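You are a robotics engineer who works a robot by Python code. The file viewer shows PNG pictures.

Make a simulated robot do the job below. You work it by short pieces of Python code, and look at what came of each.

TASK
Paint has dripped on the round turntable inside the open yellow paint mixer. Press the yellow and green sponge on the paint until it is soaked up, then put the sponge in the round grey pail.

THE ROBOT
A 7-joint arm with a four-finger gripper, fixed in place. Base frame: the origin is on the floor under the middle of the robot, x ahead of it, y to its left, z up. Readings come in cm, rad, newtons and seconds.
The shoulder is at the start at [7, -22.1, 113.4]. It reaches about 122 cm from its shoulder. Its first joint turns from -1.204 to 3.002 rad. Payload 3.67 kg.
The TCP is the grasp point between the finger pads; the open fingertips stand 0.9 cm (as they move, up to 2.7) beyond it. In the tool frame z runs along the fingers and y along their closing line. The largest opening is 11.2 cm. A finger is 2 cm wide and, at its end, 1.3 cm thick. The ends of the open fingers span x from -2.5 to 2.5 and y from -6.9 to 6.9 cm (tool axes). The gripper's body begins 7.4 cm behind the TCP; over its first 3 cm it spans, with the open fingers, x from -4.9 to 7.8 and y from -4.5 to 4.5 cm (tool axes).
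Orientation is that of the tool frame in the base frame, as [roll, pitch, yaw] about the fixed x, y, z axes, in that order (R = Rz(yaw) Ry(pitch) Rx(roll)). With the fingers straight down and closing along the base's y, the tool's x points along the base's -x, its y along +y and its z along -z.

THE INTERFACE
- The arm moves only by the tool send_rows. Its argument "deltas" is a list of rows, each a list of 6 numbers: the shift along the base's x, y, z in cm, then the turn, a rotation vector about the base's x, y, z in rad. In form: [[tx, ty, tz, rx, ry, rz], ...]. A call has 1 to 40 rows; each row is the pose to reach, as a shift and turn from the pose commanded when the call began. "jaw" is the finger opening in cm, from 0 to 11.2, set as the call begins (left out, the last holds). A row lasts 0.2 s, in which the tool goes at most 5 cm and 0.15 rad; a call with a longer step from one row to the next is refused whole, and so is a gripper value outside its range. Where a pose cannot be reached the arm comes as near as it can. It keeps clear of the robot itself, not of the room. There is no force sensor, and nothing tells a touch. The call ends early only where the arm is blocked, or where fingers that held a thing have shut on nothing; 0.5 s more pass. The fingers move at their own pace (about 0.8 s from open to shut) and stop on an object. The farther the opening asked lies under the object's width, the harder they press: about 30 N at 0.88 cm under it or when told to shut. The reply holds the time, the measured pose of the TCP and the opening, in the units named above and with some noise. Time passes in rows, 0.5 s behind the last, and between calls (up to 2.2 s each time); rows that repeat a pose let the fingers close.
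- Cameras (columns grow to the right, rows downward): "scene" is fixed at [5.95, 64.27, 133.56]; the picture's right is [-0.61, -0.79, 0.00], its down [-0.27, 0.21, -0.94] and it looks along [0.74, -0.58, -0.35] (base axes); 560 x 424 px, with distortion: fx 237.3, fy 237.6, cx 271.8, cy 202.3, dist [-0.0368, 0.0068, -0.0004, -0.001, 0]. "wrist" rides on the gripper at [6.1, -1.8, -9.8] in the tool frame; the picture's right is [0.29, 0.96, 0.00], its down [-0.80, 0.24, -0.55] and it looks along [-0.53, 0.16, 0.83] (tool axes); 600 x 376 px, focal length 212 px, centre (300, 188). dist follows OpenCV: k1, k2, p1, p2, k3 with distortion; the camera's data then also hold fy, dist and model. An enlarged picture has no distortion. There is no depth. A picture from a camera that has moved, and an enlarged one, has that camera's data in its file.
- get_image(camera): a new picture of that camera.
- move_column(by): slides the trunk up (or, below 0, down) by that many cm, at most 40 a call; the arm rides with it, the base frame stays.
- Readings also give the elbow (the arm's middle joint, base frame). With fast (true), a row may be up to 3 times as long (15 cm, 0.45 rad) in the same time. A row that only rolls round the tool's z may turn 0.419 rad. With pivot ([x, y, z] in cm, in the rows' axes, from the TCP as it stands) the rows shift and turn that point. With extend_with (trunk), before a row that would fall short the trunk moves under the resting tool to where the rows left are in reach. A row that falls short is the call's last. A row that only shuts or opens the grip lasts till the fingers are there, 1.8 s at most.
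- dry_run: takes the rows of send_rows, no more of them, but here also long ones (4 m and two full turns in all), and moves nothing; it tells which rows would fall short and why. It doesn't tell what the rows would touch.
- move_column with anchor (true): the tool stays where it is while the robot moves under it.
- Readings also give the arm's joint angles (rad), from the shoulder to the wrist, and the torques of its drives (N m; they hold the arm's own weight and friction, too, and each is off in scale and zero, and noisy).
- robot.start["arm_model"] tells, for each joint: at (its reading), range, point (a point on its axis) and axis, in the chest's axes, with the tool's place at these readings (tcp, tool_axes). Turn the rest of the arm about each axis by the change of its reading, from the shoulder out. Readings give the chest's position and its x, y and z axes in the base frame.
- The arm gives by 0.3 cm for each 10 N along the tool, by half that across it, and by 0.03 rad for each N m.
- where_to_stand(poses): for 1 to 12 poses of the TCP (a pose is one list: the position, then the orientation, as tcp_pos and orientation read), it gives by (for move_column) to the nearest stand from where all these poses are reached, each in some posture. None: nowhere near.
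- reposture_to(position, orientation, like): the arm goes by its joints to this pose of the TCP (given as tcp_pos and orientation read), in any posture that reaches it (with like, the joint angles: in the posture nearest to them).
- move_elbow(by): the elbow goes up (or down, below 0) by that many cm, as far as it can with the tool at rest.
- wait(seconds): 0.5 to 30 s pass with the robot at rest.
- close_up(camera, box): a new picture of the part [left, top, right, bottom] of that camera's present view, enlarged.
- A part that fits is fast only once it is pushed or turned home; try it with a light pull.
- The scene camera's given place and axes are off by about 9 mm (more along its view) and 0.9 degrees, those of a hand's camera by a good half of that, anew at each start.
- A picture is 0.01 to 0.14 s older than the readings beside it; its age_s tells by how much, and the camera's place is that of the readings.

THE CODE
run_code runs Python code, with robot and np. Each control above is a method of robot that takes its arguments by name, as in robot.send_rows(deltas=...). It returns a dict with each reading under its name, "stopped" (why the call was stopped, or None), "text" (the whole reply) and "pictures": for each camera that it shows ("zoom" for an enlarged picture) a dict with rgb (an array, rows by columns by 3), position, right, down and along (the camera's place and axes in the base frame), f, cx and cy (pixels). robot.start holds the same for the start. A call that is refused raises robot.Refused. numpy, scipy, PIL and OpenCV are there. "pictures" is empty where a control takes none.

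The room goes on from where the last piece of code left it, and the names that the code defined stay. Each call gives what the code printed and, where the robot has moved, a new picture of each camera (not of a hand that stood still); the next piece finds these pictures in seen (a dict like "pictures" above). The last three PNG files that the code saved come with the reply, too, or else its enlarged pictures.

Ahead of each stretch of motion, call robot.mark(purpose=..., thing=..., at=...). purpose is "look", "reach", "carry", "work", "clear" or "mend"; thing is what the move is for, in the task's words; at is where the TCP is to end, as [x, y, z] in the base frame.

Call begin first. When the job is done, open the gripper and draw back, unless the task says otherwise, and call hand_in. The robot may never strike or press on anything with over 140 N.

Request:
begin()

```text
The code runs in /workdir/runs/start0.
time: 0.0
tcp_pos: [53.19, 8.55, 132.27]
orientation: [-3.141, -0.001, -3.141]
gripper_width: 11.23
joint angles: [2.485, 0.358, 1.346, 1.772, 2.426, 1.555, -1.838]
joint torques: [29.9, 5.03, 17.61, -7.97, -0.43, 0.21, 0.04]
elbow: [38.13, -37.41, 152.51]
trunk travel left (down, up): [-58.2, 25.8]
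chest position: [-0.07, -0.01, 113.33]
chest axes: [[1.0, -0.0004, -0.0002], [0.0004, 1.0, 0.0003], [0.0002, -0.0003, 1.0]]
at 0 s; pictures: scene, wrist
```

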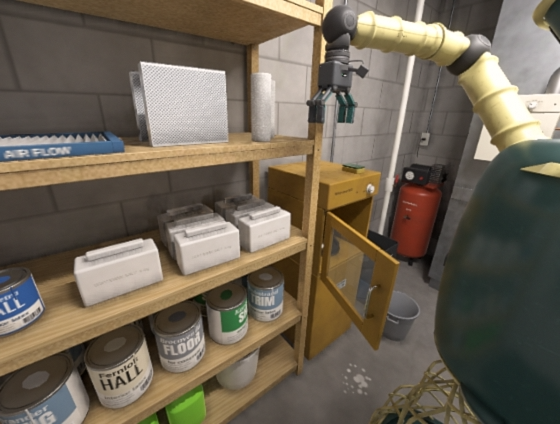

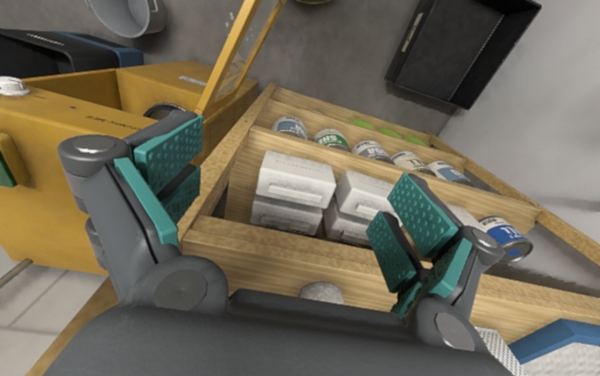

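```python
import json
s=robot.start
for k,v in s.items():
    if k=='pictures':
        for c,p in v.items():
            print(c,{a:b for a,b in p.items() if a!='rgb'})
    else: print(k,v)
from PIL import Image
z=robot.close_up(camera='scene',box=[250,130,450,380])
print({a:b for a,b in z['pictures']['zoom'].items() if a!='rgb'}, z['pictures']['zoom']['rgb'].shape)
z1=z
z2=robot.close_up(camera='scene',box=[315,140,395,200])
z3=robot.close_up(camera='wrist',box=[0,0,300,200])
```

```text
stopped None
text time: 0.0
tcp_pos: [53.19, 8.55, 132.27]
orientation: [-3.141, -0.001, -3.141]
gripper_width: 11.23
joint angles: [2.485, 0.358, 1.346, 1.772, 2.426, 1.555, -1.838]
joint torques: [29.9, 5.03, 17.61, -7.97, -0.43, 0.21, 0.04]
elbow: [38.13, -37.41, 152.51]
trunk travel left (down, up): [-58.2, 25.8]
chest position: [-0.07, -0.01, 113.33]
chest axes: [[1.0, -0.0004, -0.0002], [0.0004, 1.0, 0.0003], [0.0002, -0.0003, 1.0]]
time 0.0
tcp_pos [53.19, 8.55, 132.27]
orientation [-3.141, -0.001, -3.141]
gripper_width 11.23
joint angles [2.485, 0.358, 1.346, 1.772, 2.426, 1.555, -1.838]
joint torques [29.9, 5.03, 17.61, -7.97, -0.43, 0.21, 0.04]
elbow [38.13, -37.41, 152.51]
trunk travel left (down, up) [-58.2, 25.8]
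chest position [-0.07, -0.01, 113.33]
chest axes [[1.0, -0.0004, -0.0002], [0.0004, 1.0, 0.0003], [0.0002, -0.0003, 1.0]]
scene {'position': array([  5.95,  64.27, 133.56]), 'right': array([-0.6137, -0.7895,  0.    ]), 'down': array([-0.2727,  0.2119, -0.9385]), 'along': array([ 0.7409, -0.576 , -0.3453]), 'f': 237.3, 'cx': 271.8, 'cy': 202.3, 'fy': 237.6, 'dist': array([-0.0368,  0.0068, -0.0004, -0.001 ,  0.    ]), 'model': 'radial', 'age_s': 0.109}
wrist {'position': array([ 46.96,   6.66, 141.88]), 'right': array([-2.885e-01,  9.575e-01, -5.000e-04]), 'down': array([0.7969, 0.2403, 0.5542]), 'along': array([ 0.5307,  0.1594, -0.8324]), 'f': 212.5, 'cx': 300.0, 'cy': 188.0, 'age_s': 0.123}
arm_model {'at': [2.4857, 0.35849, 1.346, 1.77151, 2.42548, 1.55509, -1.83748], 'range': [[-1.15192, 2.96706], [-0.40143, 2.56563], [-2.56563, 2.56563], [0.03491, 2.51327], [-2.86234, 2.86234], [-2.00713, 2.00713], [-3.00197, 3.00197]], 'point': [[6.98, -13.59, 0.01], [6.98, -22.12, 0.01], [15.89, -27.59, 11.59], [38.08, -37.02, 39.11], [44.46, -22.79, 41.62], [53.06, 8.69, 41.11], [53.06, 8.69, 35.61]], 'axis': [[0.0, -1.0, 0.0003], [0.7926, -0.0002, -0.6098], [0.571, -0.3507, 0.7423], [-0.725, 0.2088, 0.6564], [0.2636, 0.9645, -0.0157], [-0.9646, 0.2636, 0.0001], [0.0, 0.0, -1.0]], 'slides': [False, False, False, False, False, False, False], 'tcp': [53.06, 8.69, 18.96], 'tool_axes': [[-1.0, 0.0001, 0.0], [0.0001, 1.0, 0.0], [0.0, 0.0, -1.0]]}
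{'position': array([  5.95,  64.27, 133.56]), 'right': array([-0.6137, -0.7895,  0.    ]), 'down': array([-0.2727,  0.2119, -0.9385]), 'along': array([ 0.7409, -0.576 , -0.3453]), 'f': 385.9, 'cx': 147.2, 'cy': 120.0, 'age_s': 0.109} (420, 560, 3)
at 0 s; pictures: 002_zoom.png, 003_zoom.png, 004_zoom.png
```

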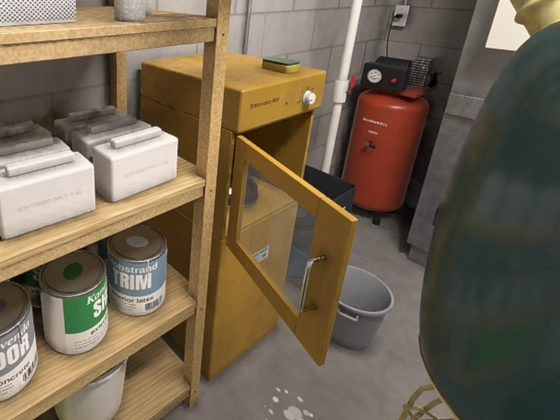

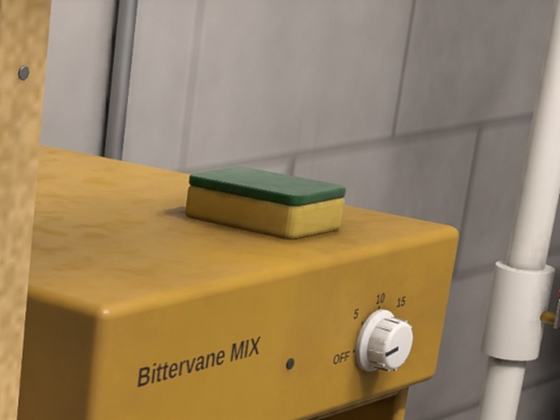

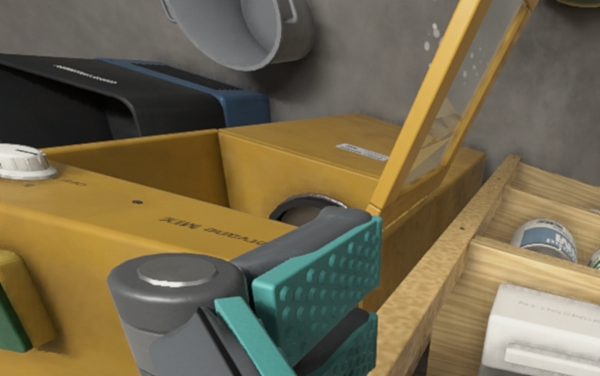

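```python
import cv2
from scipy.spatial.transform import Rotation as Rot
np.set_printoptions(precision=2,suppress=True)
def ray(p,u,v):
    if 'dist' in p and p.get('dist') is not None:
        K=np.array([[p['f'],0,p['cx']],[0,p.get('fy',p['f']),p['cy']],[0,0,1]])
        x,y=cv2.undistortPoints(np.array([[[u,v]]],float),K,np.array(p['dist']))[0,0]
    else:
        x=(u-p['cx'])/p['f'];y=(v-p['cy'])/p['f']
    d=x*np.array(p['right'])+y*np.array(p['down'])+np.array(p['along'])
    return np.array(p['position'],float),d/np.linalg.norm(d)
def tri(*obs):
    A=np.zeros((3,3));b=np.zeros(3);rs=[]
    for p,u,v in obs:
        o,d=ray(p,u,v);M=np.eye(3)-np.outer(d,d);A+=M;b+=M@o;rs.append((o,M))
    X=np.linalg.solve(A,b)
    return X,[round(float(np.linalg.norm(M@(X-o))),2) for o,M in rs]
def onz(p,u,v,z):
    o,d=ray(p,u,v);return o+d*(z-o[2])/d[2]
def proj(p,X):
    d=np.array(X,float)-p['position']
    x,y,z=d@p['right'],d@p['down'],d@p['along']
    x/=z;y/=z
    if 'dist' in p:
        k1,k2,p1,p2,k3=p['dist'];r2=x*x+y*y;g=1+k1*r2+k2*r2*r2
        x,y=x*g+2*p1*x*y+p2*(r2+2*x*x),y*g+p1*(r2+2*y*y)+2*p2*x*y
    return np.array([p['cx']+p['f']*x,p['cy']+p.get('fy',p['f'])*y])
def save(p,name,sc=2,grid=50):
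    im=Image.fromarray(p['rgb']).resize((p['rgb'].shape[1]*sc,p['rgb'].shape[0]*sc),Image.BICUBIC)
    a=np.array(im)
    if grid:
        for u in range(0,p['rgb'].shape[1],grid):
            for v in range(0,p['rgb'].shape[0],grid):
                cv2.drawMarker(a,(u*sc,v*sc),(255,0,255),cv2.MARKER_CROSS,5,1)
            cv2.putText(a,str(u),(u*sc+2,12),0,0.4,(0,255,255),1)
        for v in range(0,p['rgb'].shape[0],grid):
            cv2.putText(a,str(v),(2,v*sc+12),0,0.4,(0,255,255),1)
    Image.fromarray(a).save(name)
S1=z1['pictures']['zoom'];S2=z2['pictures']['zoom'];W1=z3['pictures']['zoom']
print('dot',tri((S2,290,364),(W1,137,202)))
print('knob',tri((S2,396,346),(W1,12,147)))
print('sponge corner',tri((S2,291,236),(W1,55,340)), tri((S2,187,216),(W1,55,340)))
S3=robot.close_up(camera='scene',box=[305,190,425,370])['pictures']['zoom']
save(S3,'a.png');save(W1,'b.png');save(S1,'c.png')
```

```text
dot (array([ 67.83, -33.84,  98.76]), [1.66, 1.66])
knob (array([ 66.04, -44.77,  98.22]), [1.54, 1.54])
sponge corner (array([ 74.47, -35.5 , 108.62]), [5.7, 5.7]) (array([ 80.92, -38.07, 106.82]), [1.99, 1.99])
at 0 s; pictures: a.png, b.png, c.png
```

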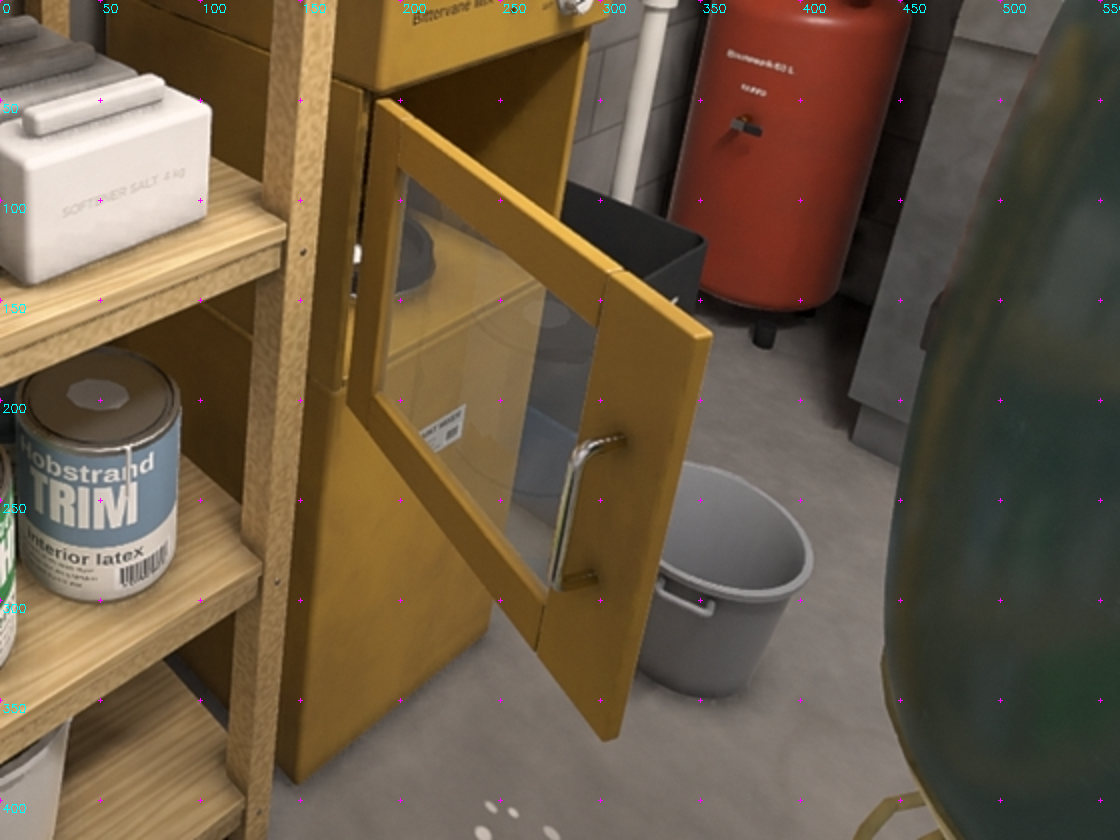

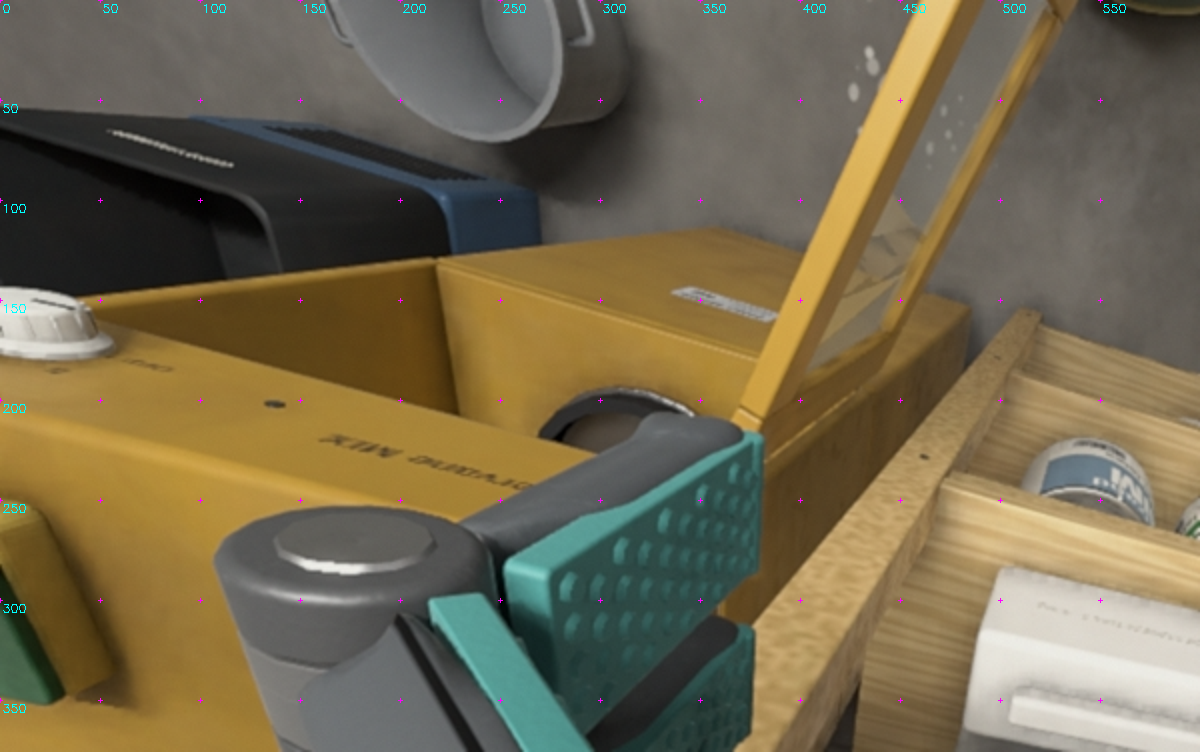

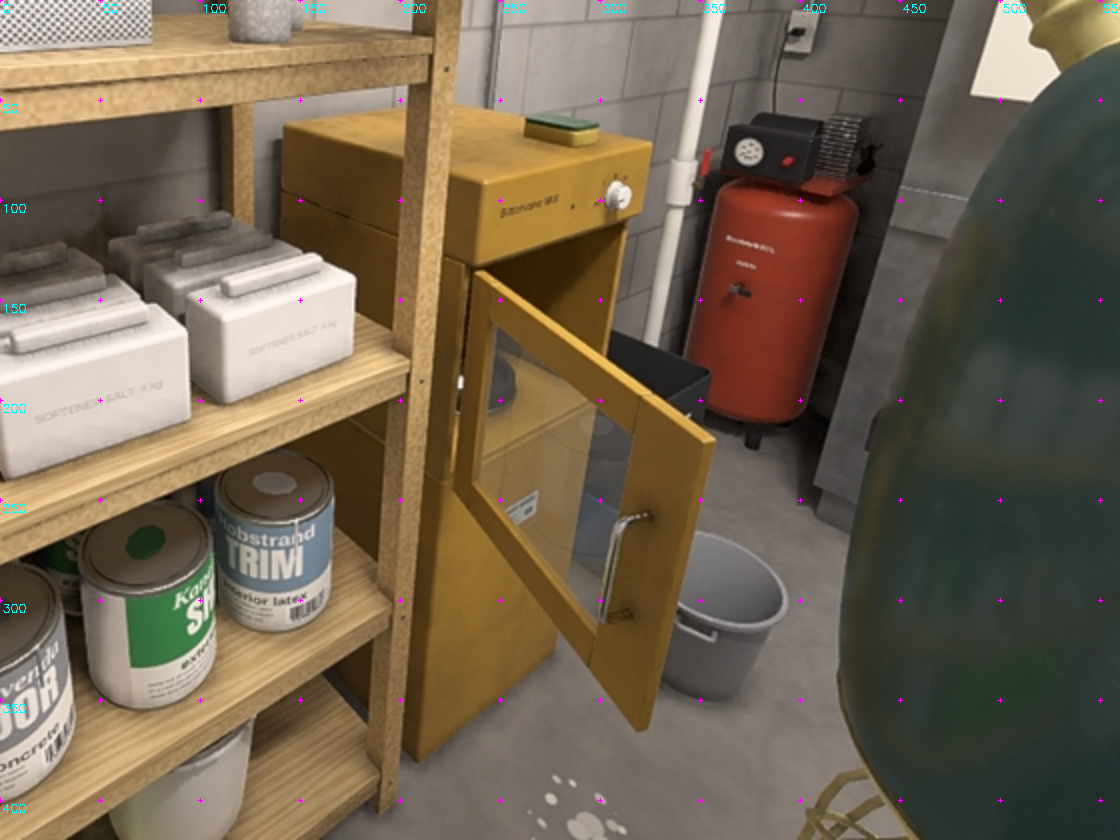

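```python
print('floor LF',onz(S3,149,391,0),onz(W1,484,154,0),tri((S3,149,391),(W1,484,154)))
print('floor RF',onz(S3,244,316,0),onz(W1,355,114,0),tri((S3,244,316),(W1,355,114)))
print('cham RF',tri((S3,271,140),(W1,218,130)))
print('door hinge top',tri((S3,192,50),(W1,372,213)))
def onx(p,u,v,x):
    o,d=ray(p,u,v);return o+d*(x-o[0])/d[0]
def ony(p,u,v,y):
    o,d=ray(p,u,v);return o+d*(y-o[1])/d[1]
for x in (66,68,70):
    print(x,'top LF',onx(S2,103,312,x),'top RF',onx(S2,458,230,x),'head bottom LF',onx(S3,189,46,x),'RF',onx(S2,434,375,x), 'ch LF',onx(S3,172,195,x),'ch RF',onx(S3,271,140,x))
for z in (20,24,28):
    print(z,[onz(S3,u,v,z) for u,v in [(406,278),(375,301),(342,231),(330,283)]],[onz(W1,u,v,z) for u,v in [(250,70),(281,25),(167,0),(200,48)]])
print(onz(S3,355,349,0))
S4=robot.close_up(camera='scene',box=[370,275,450,350])['pictures']['zoom']
S5=robot.close_up(camera='scene',box=[300,50,380,135])['pictures']['zoom']
W2=robot.close_up(camera='wrist',box=[110,80,220,140])['pictures']['zoom']
save(S4,'a.png');save(S5,'b.png');save(W2,'c.png')
print(proj(S5,s['tcp_pos']),proj(S5,s['pictures']['wrist']['position']))
```

```text
floor LF [ 68.49 -12.01   0.  ] [ 71.36 -12.82   0.  ] (array([ 71.29, -13.94,  -4.25]), [0.96, 0.96])
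floor RF [ 67.05 -50.43   0.  ] [ 71.83 -52.51   0.  ] (array([ 72.13, -56.89,  -8.54]), [1.45, 1.45])
cham RF (array([ 70.96, -54.64,  56.11]), [1.44, 1.44])
door hinge top (array([ 64.3 , -10.98,  95.36]), [0.35, 0.35])
66 top LF [ 66.   -13.02 106.52] top RF [ 66.   -54.31 105.69] head bottom LF [ 66.   -12.75  95.1 ] RF [ 66.   -54.26  94.23] ch LF [ 66.   -11.44  61.64] ch RF [ 66.   -48.36  60.84]
68 top LF [ 68.   -15.6  105.62] top RF [ 68.   -58.26 104.76] head bottom LF [ 68.   -15.32  93.82] RF [ 68.   -58.21  92.93] ch LF [ 68.   -13.96  59.24] ch RF [ 68.   -52.11  58.42]
70 top LF [ 70.   -18.17 104.72] top RF [ 70.   -62.21 103.83] head bottom LF [ 70.   -17.89  92.53] RF [ 70.   -62.16  91.62] ch LF [ 70.   -16.48  56.85] ch RF [ 70.   -55.86  55.99]
20 [array([ 38.24, -78.29,  20.  ]), array([ 39.94, -63.78,  20.  ]), array([ 57.76, -82.76,  20.  ]), array([ 49.99, -60.39,  20.  ])] [array([ 66.07, -69.31,  20.  ]), array([ 54.53, -61.15,  20.  ]), array([ 57.33, -85.95,  20.  ]), array([ 64.86, -80.38,  20.  ])]
24 [array([ 37.1 , -73.27,  24.  ]), array([ 38.74, -59.27,  24.  ]), array([ 55.94, -77.58,  24.  ]), array([ 48.44, -56.  ,  24.  ])] [array([ 65.45, -66.82,  24.  ]), array([ 54.28, -58.93,  24.  ]), array([ 56.99, -82.91,  24.  ]), array([ 64.27, -77.53,  24.  ])]
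28 [array([ 35.96, -68.25,  28.  ]), array([ 37.55, -54.75,  28.  ]), array([ 54.11, -72.4 ,  28.  ]), array([ 46.89, -51.61,  28.  ])] [array([ 64.82, -64.32,  28.  ]), array([ 54.04, -56.7 ,  28.  ]), array([ 56.65, -79.88,  28.  ]), array([ 63.68, -74.67,  28.  ])]
[ 42.   -65.26   0.  ]
[199.4  348.06] [327.1  159.39]
at 0 s; pictures: a.png, b.png, c.png
```

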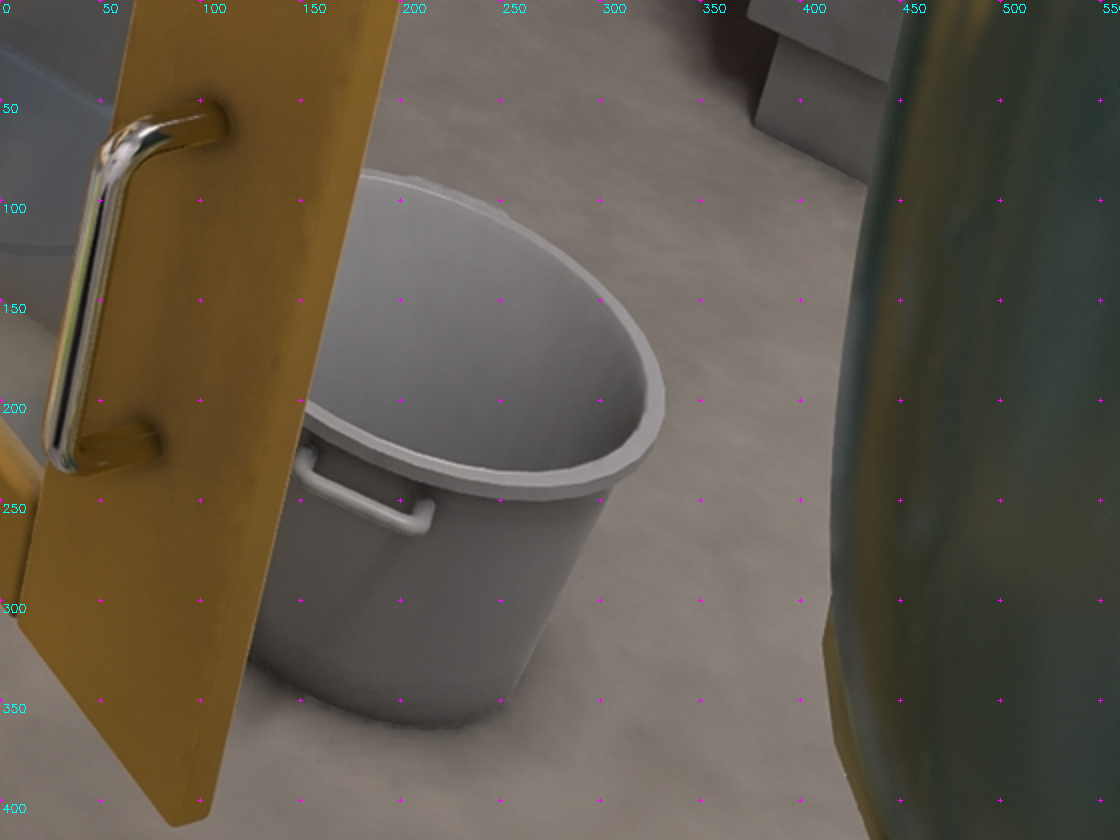

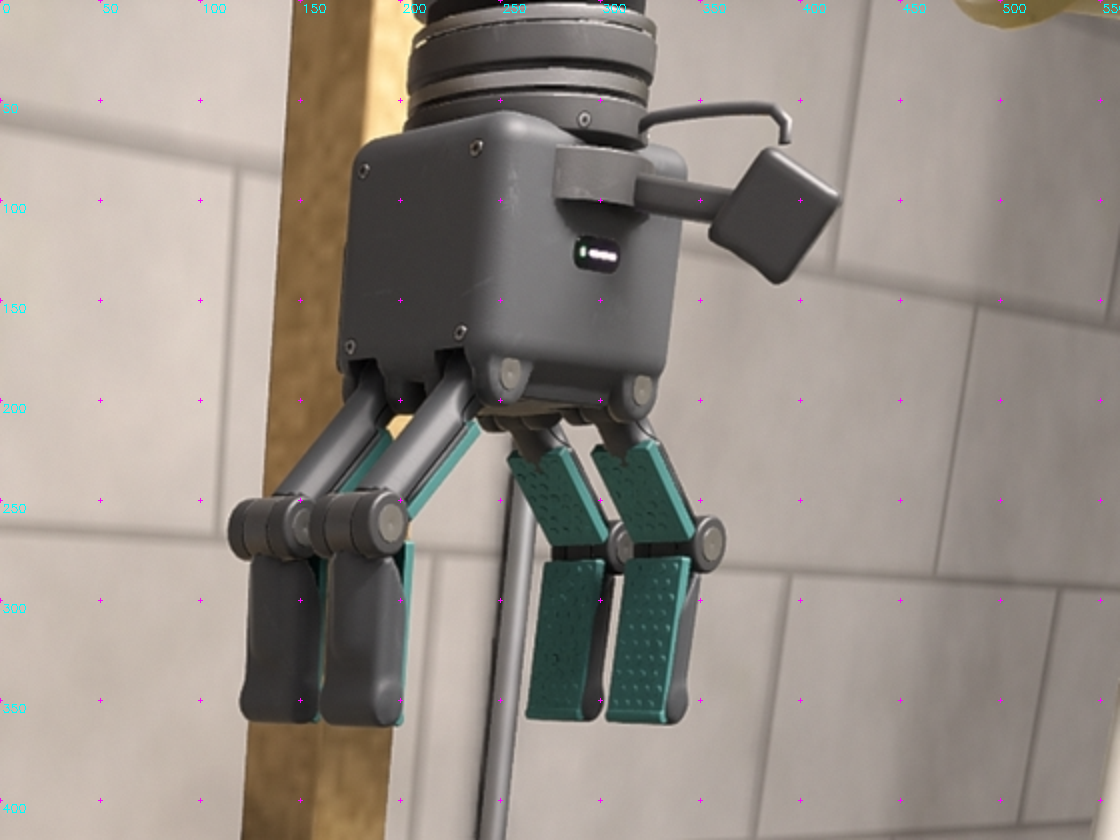

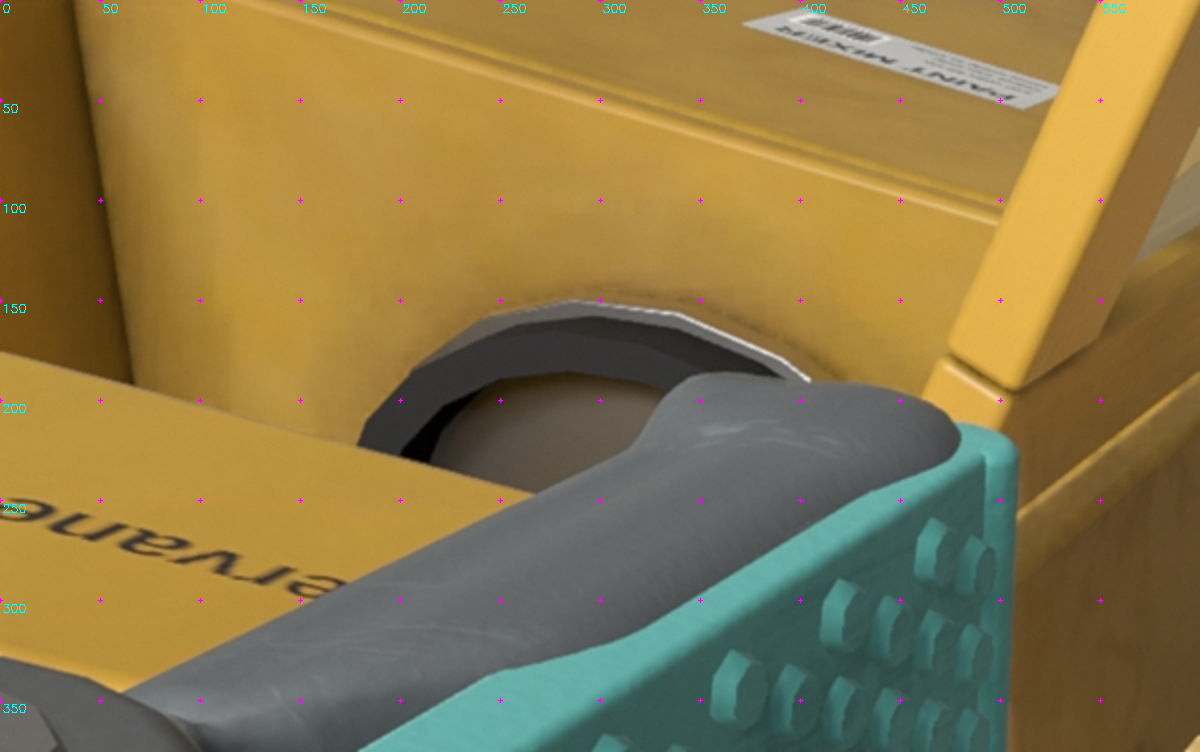

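```python
S6=robot.close_up(camera='scene',box=[312,200,382,270])['pictures']['zoom']
S7=robot.close_up(camera='scene',box=[335,155,375,180])['pictures']['zoom']
S8=robot.close_up(camera='scene',box=[300,0,540,180])['pictures']['zoom']
save(S6,'a.png');save(S7,'b.png');save(S8,'c.png')
```

```text
at 0 s; pictures: a.png, b.png, c.png
```

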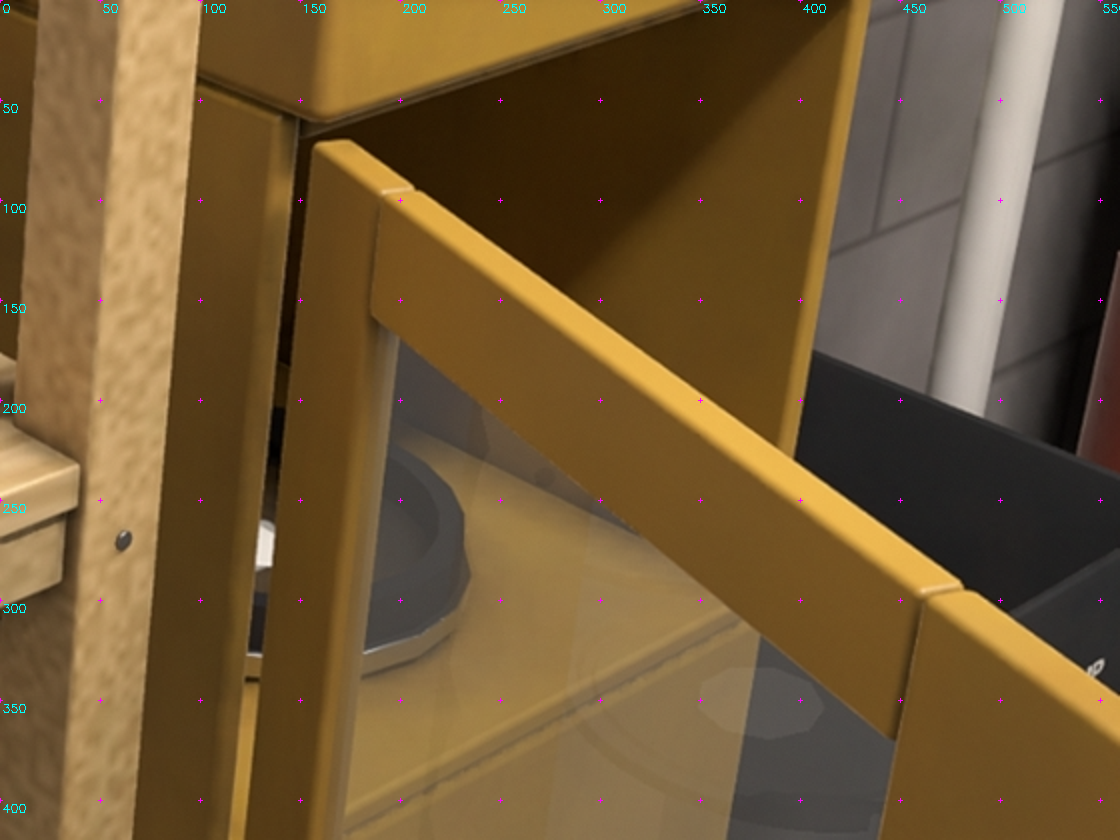

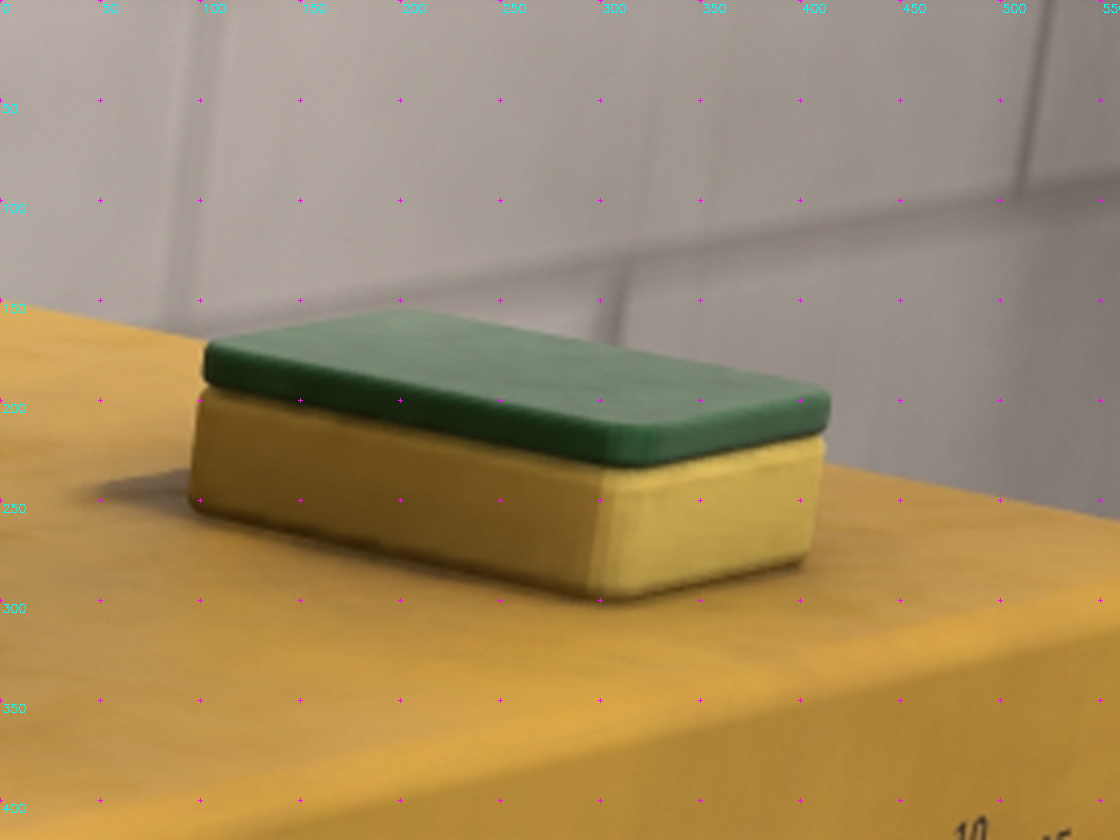

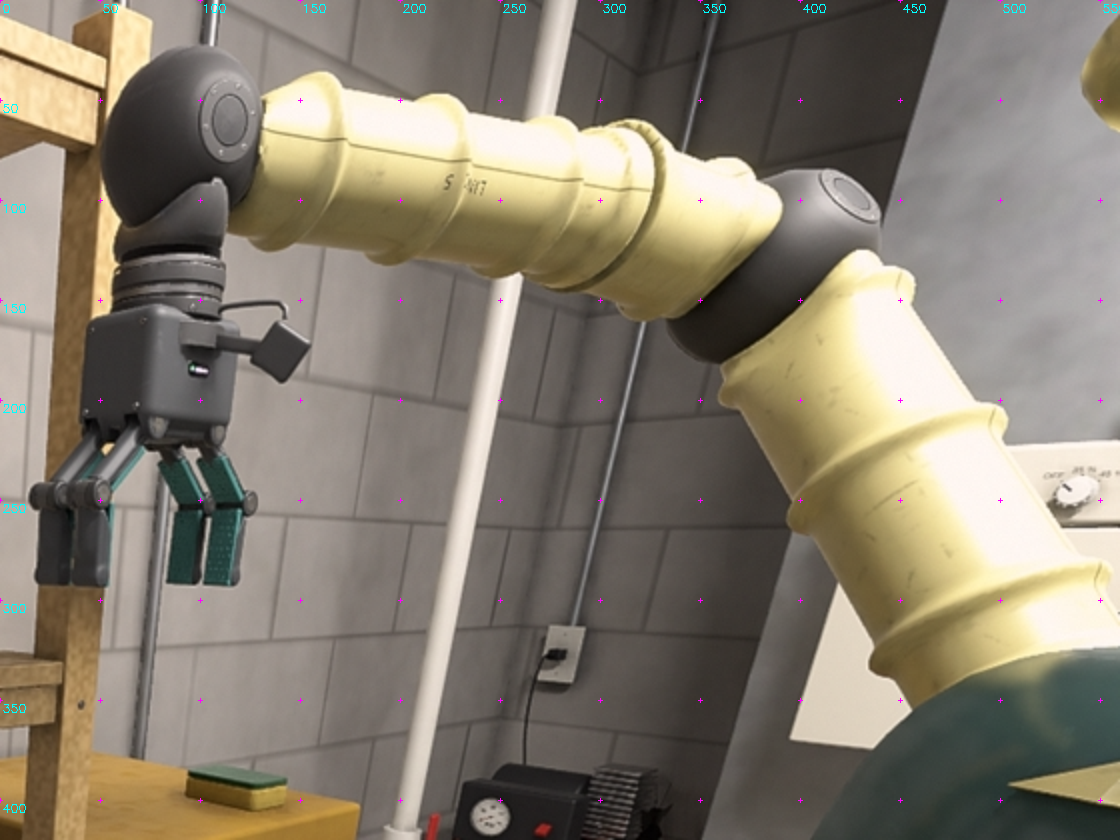

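```python
from scipy.optimize import least_squares
CAL={'s':np.zeros(6),'w':np.zeros(6)}
def kind(p): return 's' if np.linalg.norm(np.array(p['position'])-[5.95,64.27,133.56])<1 else 'w'
def cor(p,cal=None):
    c=(cal or CAL)[kind(p)]
    A=np.array([p['right'],p['down'],p['along']]).T
    B=A@Rot.from_rotvec(c[:3]).as_matrix()
    q=dict(p);q['right'],q['down'],q['along']=B.T;q['position']=np.array(p['position'])+A@c[3:]
    return q
OBS={'dot':[(S2,290,364),(W1,137,202)],
 'fLF':[(S3,149,391),(W1,484,154)],'fRF':[(S3,244,316),(W1,355,114)],
 'cRF':[(S3,271,140),(W1,218,130)],
 'tip0':[(S5,234,361)],'tLF':[(S2,103,312)],'tRF':[(S2,458,230)]}
KNOWN={'tip0':np.array([53.19,8.55,131.37])}
def cons(P):
    r=[P['fLF'][2]/0.5,P['fRF'][2]/0.5]
    r+=list((P['fRF']-P['cRF'])[:2]/1.0)
    r+=[(P['tLF'][2]-P['tRF'][2])/0.2,(P['tLF'][1]-P['fLF'][1])/0.7,(P['tRF'][1]-P['fRF'][1])/0.7]
    return r
def BA(cons=cons,init={}):
    names=list(OBS)
    x0=[CAL['s'],CAL['w']]
    for n in names:
        if n in KNOWN: x0.append(KNOWN[n])
        elif n in init: x0.append(init[n])
        elif len(OBS[n])>1: x0.append(tri(*[(cor(p),u,v) for p,u,v in OBS[n]])[0])
        else:
            o,d=ray(*OBS[n][0]);x0.append(o+100*d)
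    x0=np.concatenate(x0)
    def f(x,verbose=False):
        cal={'s':x[:6],'w':x[6:12]};P={n:x[12+3*i:15+3*i] for i,n in enumerate(names)}
        r=list(x[:3]/0.012)+list(x[3:6]/0.8)+list(x[6:9]/0.007)+list(x[9:12]/0.4)
        for n in names:
            es=[]
            for p,u,v in OBS[n]:
                q=cor(p,cal);dist=np.linalg.norm(P[n]-q['position'])
                e=(proj(q,P[n])-[u,v]);sg=np.hypot(1.5,p['f']*(0.001 if kind(p)=='s' else np.hypot(0.002,0.08/dist)))
                r+=list(e/sg);es.append(np.round(e,1).tolist())
            if n in KNOWN: r+=list((P[n]-KNOWN[n])/0.15)
            if verbose: print(n,P[n],es)
        r+=cons(P)
        return P if verbose else np.array(r)
    sol=least_squares(f,x0,loss='soft_l1',f_scale=2)
    CAL['s']=sol.x[:6];CAL['w']=sol.x[6:12]
    print('s',np.degrees(sol.x[:3]),sol.x[3:6],'w',np.degrees(sol.x[6:9]),sol.x[9:12],sol.cost)
    return f(sol.x,True)
P=BA()
zt=P['tLF'][2]
print('sponge bottom',[onz(cor(S7),u,v,zt) for u,v in [(93,254),(305,303),(405,281)]])
print('sponge top',[onz(cor(S7),u,v,zt+3.3) for u,v in [(98,171),(315,214),(420,196),(200,153)]])
print(onz(cor(W1),57,340,zt))
print('post',onz(cor(S1),193,406,0),onz(cor(W1),512,155,0))
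print('door',tri((cor(S3),192,50),(cor(W1),372,213)),[onz(cor(S3),353,166,z) for z in (90,92,94)],[onz(cor(S3),306,370,z) for z in (56,58,60)],[onz(cor(S3),192,50,z) for z in (90,92,94)])
print('paint',[onz(cor(S6),133,272,z) for z in (58,60,62)])
print('tt',[onz(cor(W2),u,v,59) for u,v in [(178,222),(210,184),(285,150),(340,157),(403,190)]])
for z in (20,24,28):
    print(z,[onz(cor(S3),u,v,z) for u,v in [(406,278),(375,301),(342,231),(330,283)]],[onz(cor(W1),u,v,z) for u,v in [(250,70),(281,25),(167,0),(200,48)]])
```

```text
s [ 0.29 -0.98 -0.88] [-0.42  0.38  0.84] w [0.05 0.22 0.39] [ 0.01 -0.24 -0.16] 4.701348280561768
dot [ 67.83 -31.43  99.9 ] [[-1.1, -0.0], [-0.3, -0.8]]
fLF [ 70.67 -12.03   0.03] [[0.2, 0.2], [-0.0, 0.3]]
fRF [ 70.57 -51.26  -0.11] [[0.1, -1.1], [1.2, -0.7]]
cRF [ 70.48 -50.86  59.31] [[1.0, 0.4], [-0.1, 0.9]]
tip0 [ 53.2    8.56 131.4 ] [[0.1, 0.3]]
tLF [ 68.33 -11.99 106.57] [[0.0, -0.1]]
tRF [ 68.16 -51.29 106.58] [[-0.0, 0.1]]
sponge bottom [array([ 82.84, -38.48, 106.57]), array([ 73.26, -38.05, 106.57]), array([ 73.3 , -44.24, 106.57])]
sponge top [array([ 82.52, -37.79, 109.87]), array([ 73.05, -37.61, 109.87]), array([ 72.82, -43.65, 109.87]), array([ 82.62, -44.12, 109.87])]
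[ 82.17 -37.01 106.57]
post [67.71 -1.57  0.  ] [68.31 -3.41  0.  ]
door (array([64.69, -9.85, 95.82]), [0.96, 0.96]) [array([33.42, -6.12, 90.  ]), array([32.17, -2.84, 92.  ]), array([30.93,  0.44, 94.  ])] [array([31.87, -1.7 , 56.  ]), array([31.21,  0.02, 58.  ]), array([30.56,  1.73, 60.  ])] [array([ 74.81, -20.97,  90.  ]), array([ 71.63, -17.  ,  92.  ]), array([ 68.46, -13.03,  94.  ])]
paint [array([ 90.68, -38.42,  58.  ]), array([ 88.43, -35.68,  60.  ]), array([ 86.19, -32.94,  62.  ])]
tt [array([ 84.7 , -44.06,  59.  ]), array([ 81.34, -41.69,  59.  ]), array([ 77.54, -36.65,  59.  ]), array([ 76.96, -33.11,  59.  ]), array([ 78.01, -29.04,  59.  ])]
20 [array([ 42.14, -79.65,  20.  ]), array([ 43.49, -64.85,  20.  ]), array([ 61.88, -83.76,  20.  ]), array([ 53.49, -61.18,  20.  ])] [array([ 65.1 , -68.34,  20.  ]), array([ 53.64, -60.23,  20.  ]), array([ 56.32, -84.82,  20.  ]), array([ 63.84, -79.31,  20.  ])]
24 [array([ 40.88, -74.56,  24.  ]), array([ 42.19, -60.28,  24.  ]), array([ 59.93, -78.52,  24.  ]), array([ 51.84, -56.74,  24.  ])] [array([ 64.49, -65.88,  24.  ]), array([ 53.41, -58.03,  24.  ]), array([ 56.01, -81.82,  24.  ]), array([ 63.27, -76.49,  24.  ])]
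28 [array([ 39.63, -69.46,  28.  ]), array([ 40.88, -55.71,  28.  ]), array([ 57.97, -73.28,  28.  ]), array([ 50.18, -52.3 ,  28.  ])] [array([ 63.89, -63.42,  28.  ]), array([ 53.18, -55.84,  28.  ]), array([ 55.69, -78.82,  28.  ]), array([ 62.71, -73.68,  28.  ])]
at 0 s; pictures: none, as the robot has not moved
```

```python
from scipy.interpolate import CubicSpline, PchipInterpolator
R0=Rot.from_matrix(np.diag([-1.,1,-1]))
def ori(t,yaw=0): return Rot.from_euler('z',yaw,degrees=True)*Rot.from_euler('y',-t,degrees=True)*R0
CMD={'p':np.array(s['tcp_pos'],float),'R':Rot.from_euler('xyz',s['orientation'])}
def plan(pts,R1=None,v=3.2,w=0.10,nmin=3):
    p0=CMD['p'];Rs=CMD['R'];R1=Rs if R1 is None else R1
    Q=np.array([p0]+[np.array(p,float) for p in pts])
    d=np.r_[0,np.cumsum(np.maximum(np.linalg.norm(np.diff(Q,axis=0),axis=1),1e-6))]
    sp=PchipInterpolator(d/d[-1],Q)
    rv=(R1*Rs.inv()).as_rotvec()
    n=int(max(nmin,np.ceil(1.25*max(d[-1]/v,np.linalg.norm(rv)/w))))
    tt=(np.arange(n)+0.5)/n;vel=np.minimum(1,np.minimum(tt,1-tt)/0.2);u=np.cumsum(vel)/vel.sum()
    return [list(map(float,np.r_[sp(a)-p0,rv*a])) for a in u]
def go(pts,R1=None,jaw=None,hold=0,ext=None,**k):
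    rows=plan(pts,R1,**k);rows+=[rows[-1]]*hold
    kw={}
    if jaw is not None: kw['jaw']=jaw
    if ext: kw['extend_with']=ext
    r=robot.send_rows(deltas=rows,**kw)
    if r['stopped'] is None:
        CMD['p']=np.array(pts[-1],float)
        if R1 is not None: CMD['R']=R1
    else:
        CMD['p']=np.array(r['tcp_pos'],float);CMD['R']=Rot.from_euler('xyz',r['orientation'])
    print(r['stopped'],r['text'])
    return r
print(ori(40).as_matrix())
print(robot.dry_run(deltas=plan([(55,-25,121),(70,-40,118),(77.3,-41,111)],ori(40)))['text'])
print('furnace corner',onz(cor(S3),426,220,0),onz(cor(S3),449,234,0))
```

```text
[[-0.77  0.    0.64]
 [ 0.    1.    0.  ]
 [-0.64  0.   -0.77]]
every row is in reach
furnace corner [  56.29 -140.97    0.  ] [  48.29 -139.44    0.  ]
at 0 s; pictures: scene, wrist
```

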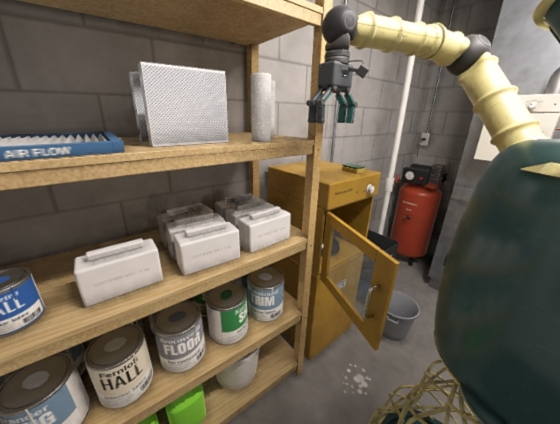

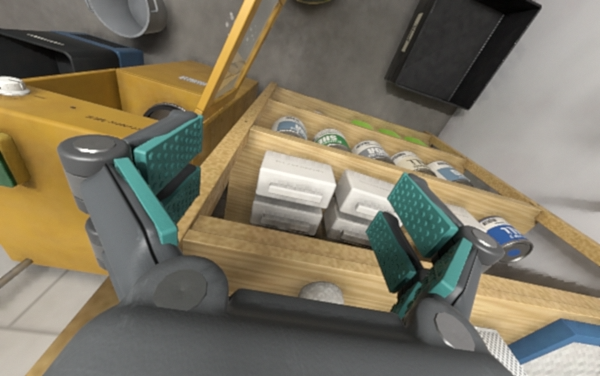

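```python
robot.mark(purpose='reach',thing='yellow and green sponge',at=[77.3,-41,111])
r1=go([(56,-28,120)],ori(30),v=4)
WA=robot.get_image(camera='wrist')['pictures']['wrist']
def zoomat(cam,X,half,pic):
    u,v=proj(cor(pic),X);H,W=pic['rgb'].shape[:2];hh=half*H/W
    u=min(max(u,half),W-half);v=min(max(v,hh),H-hh)
    return robot.close_up(camera=cam,box=[int(u-half),int(v-hh),int(u+half),int(v+hh)])['pictures']['zoom']
SC=s['pictures']['scene']
WA1=zoomat('wrist',[86,-32,61],70,WA)
WA2=zoomat('wrist',[74,-40,105],110,WA)
SA=zoomat('scene',r1['tcp_pos'],40,SC)
save(WA1,'a.png');save(WA2,'b.png');save(SA,'c.png')
```

```text
None time: 3.8
tcp_pos: [55.66, -27.95, 120.25]
orientation: [-3.141, 0.528, -3.141]
gripper_width: 11.23
joint angles: [2.594, 1.176, 1.1, 2.337, 1.698, 1.436, -2.035]
joint torques: [19.32, -17.09, 19.55, -6.02, -1.13, -0.1, 0.2]
elbow: [20.28, -68.93, 131.96]
joints allow a turn about the tool's z of: [5.061, -0.873]
trunk travel left (down, up): [-58.2, 25.8]
chest position: [-0.08, -0.03, 113.33]
chest axes: [[1.0, -0.0001, -0.0001], [0.0001, 1.0, 0.0004], [0.0001, -0.0004, 1.0]]
at 4 s; pictures: scene, wrist, a.png, b.png, c.png
```

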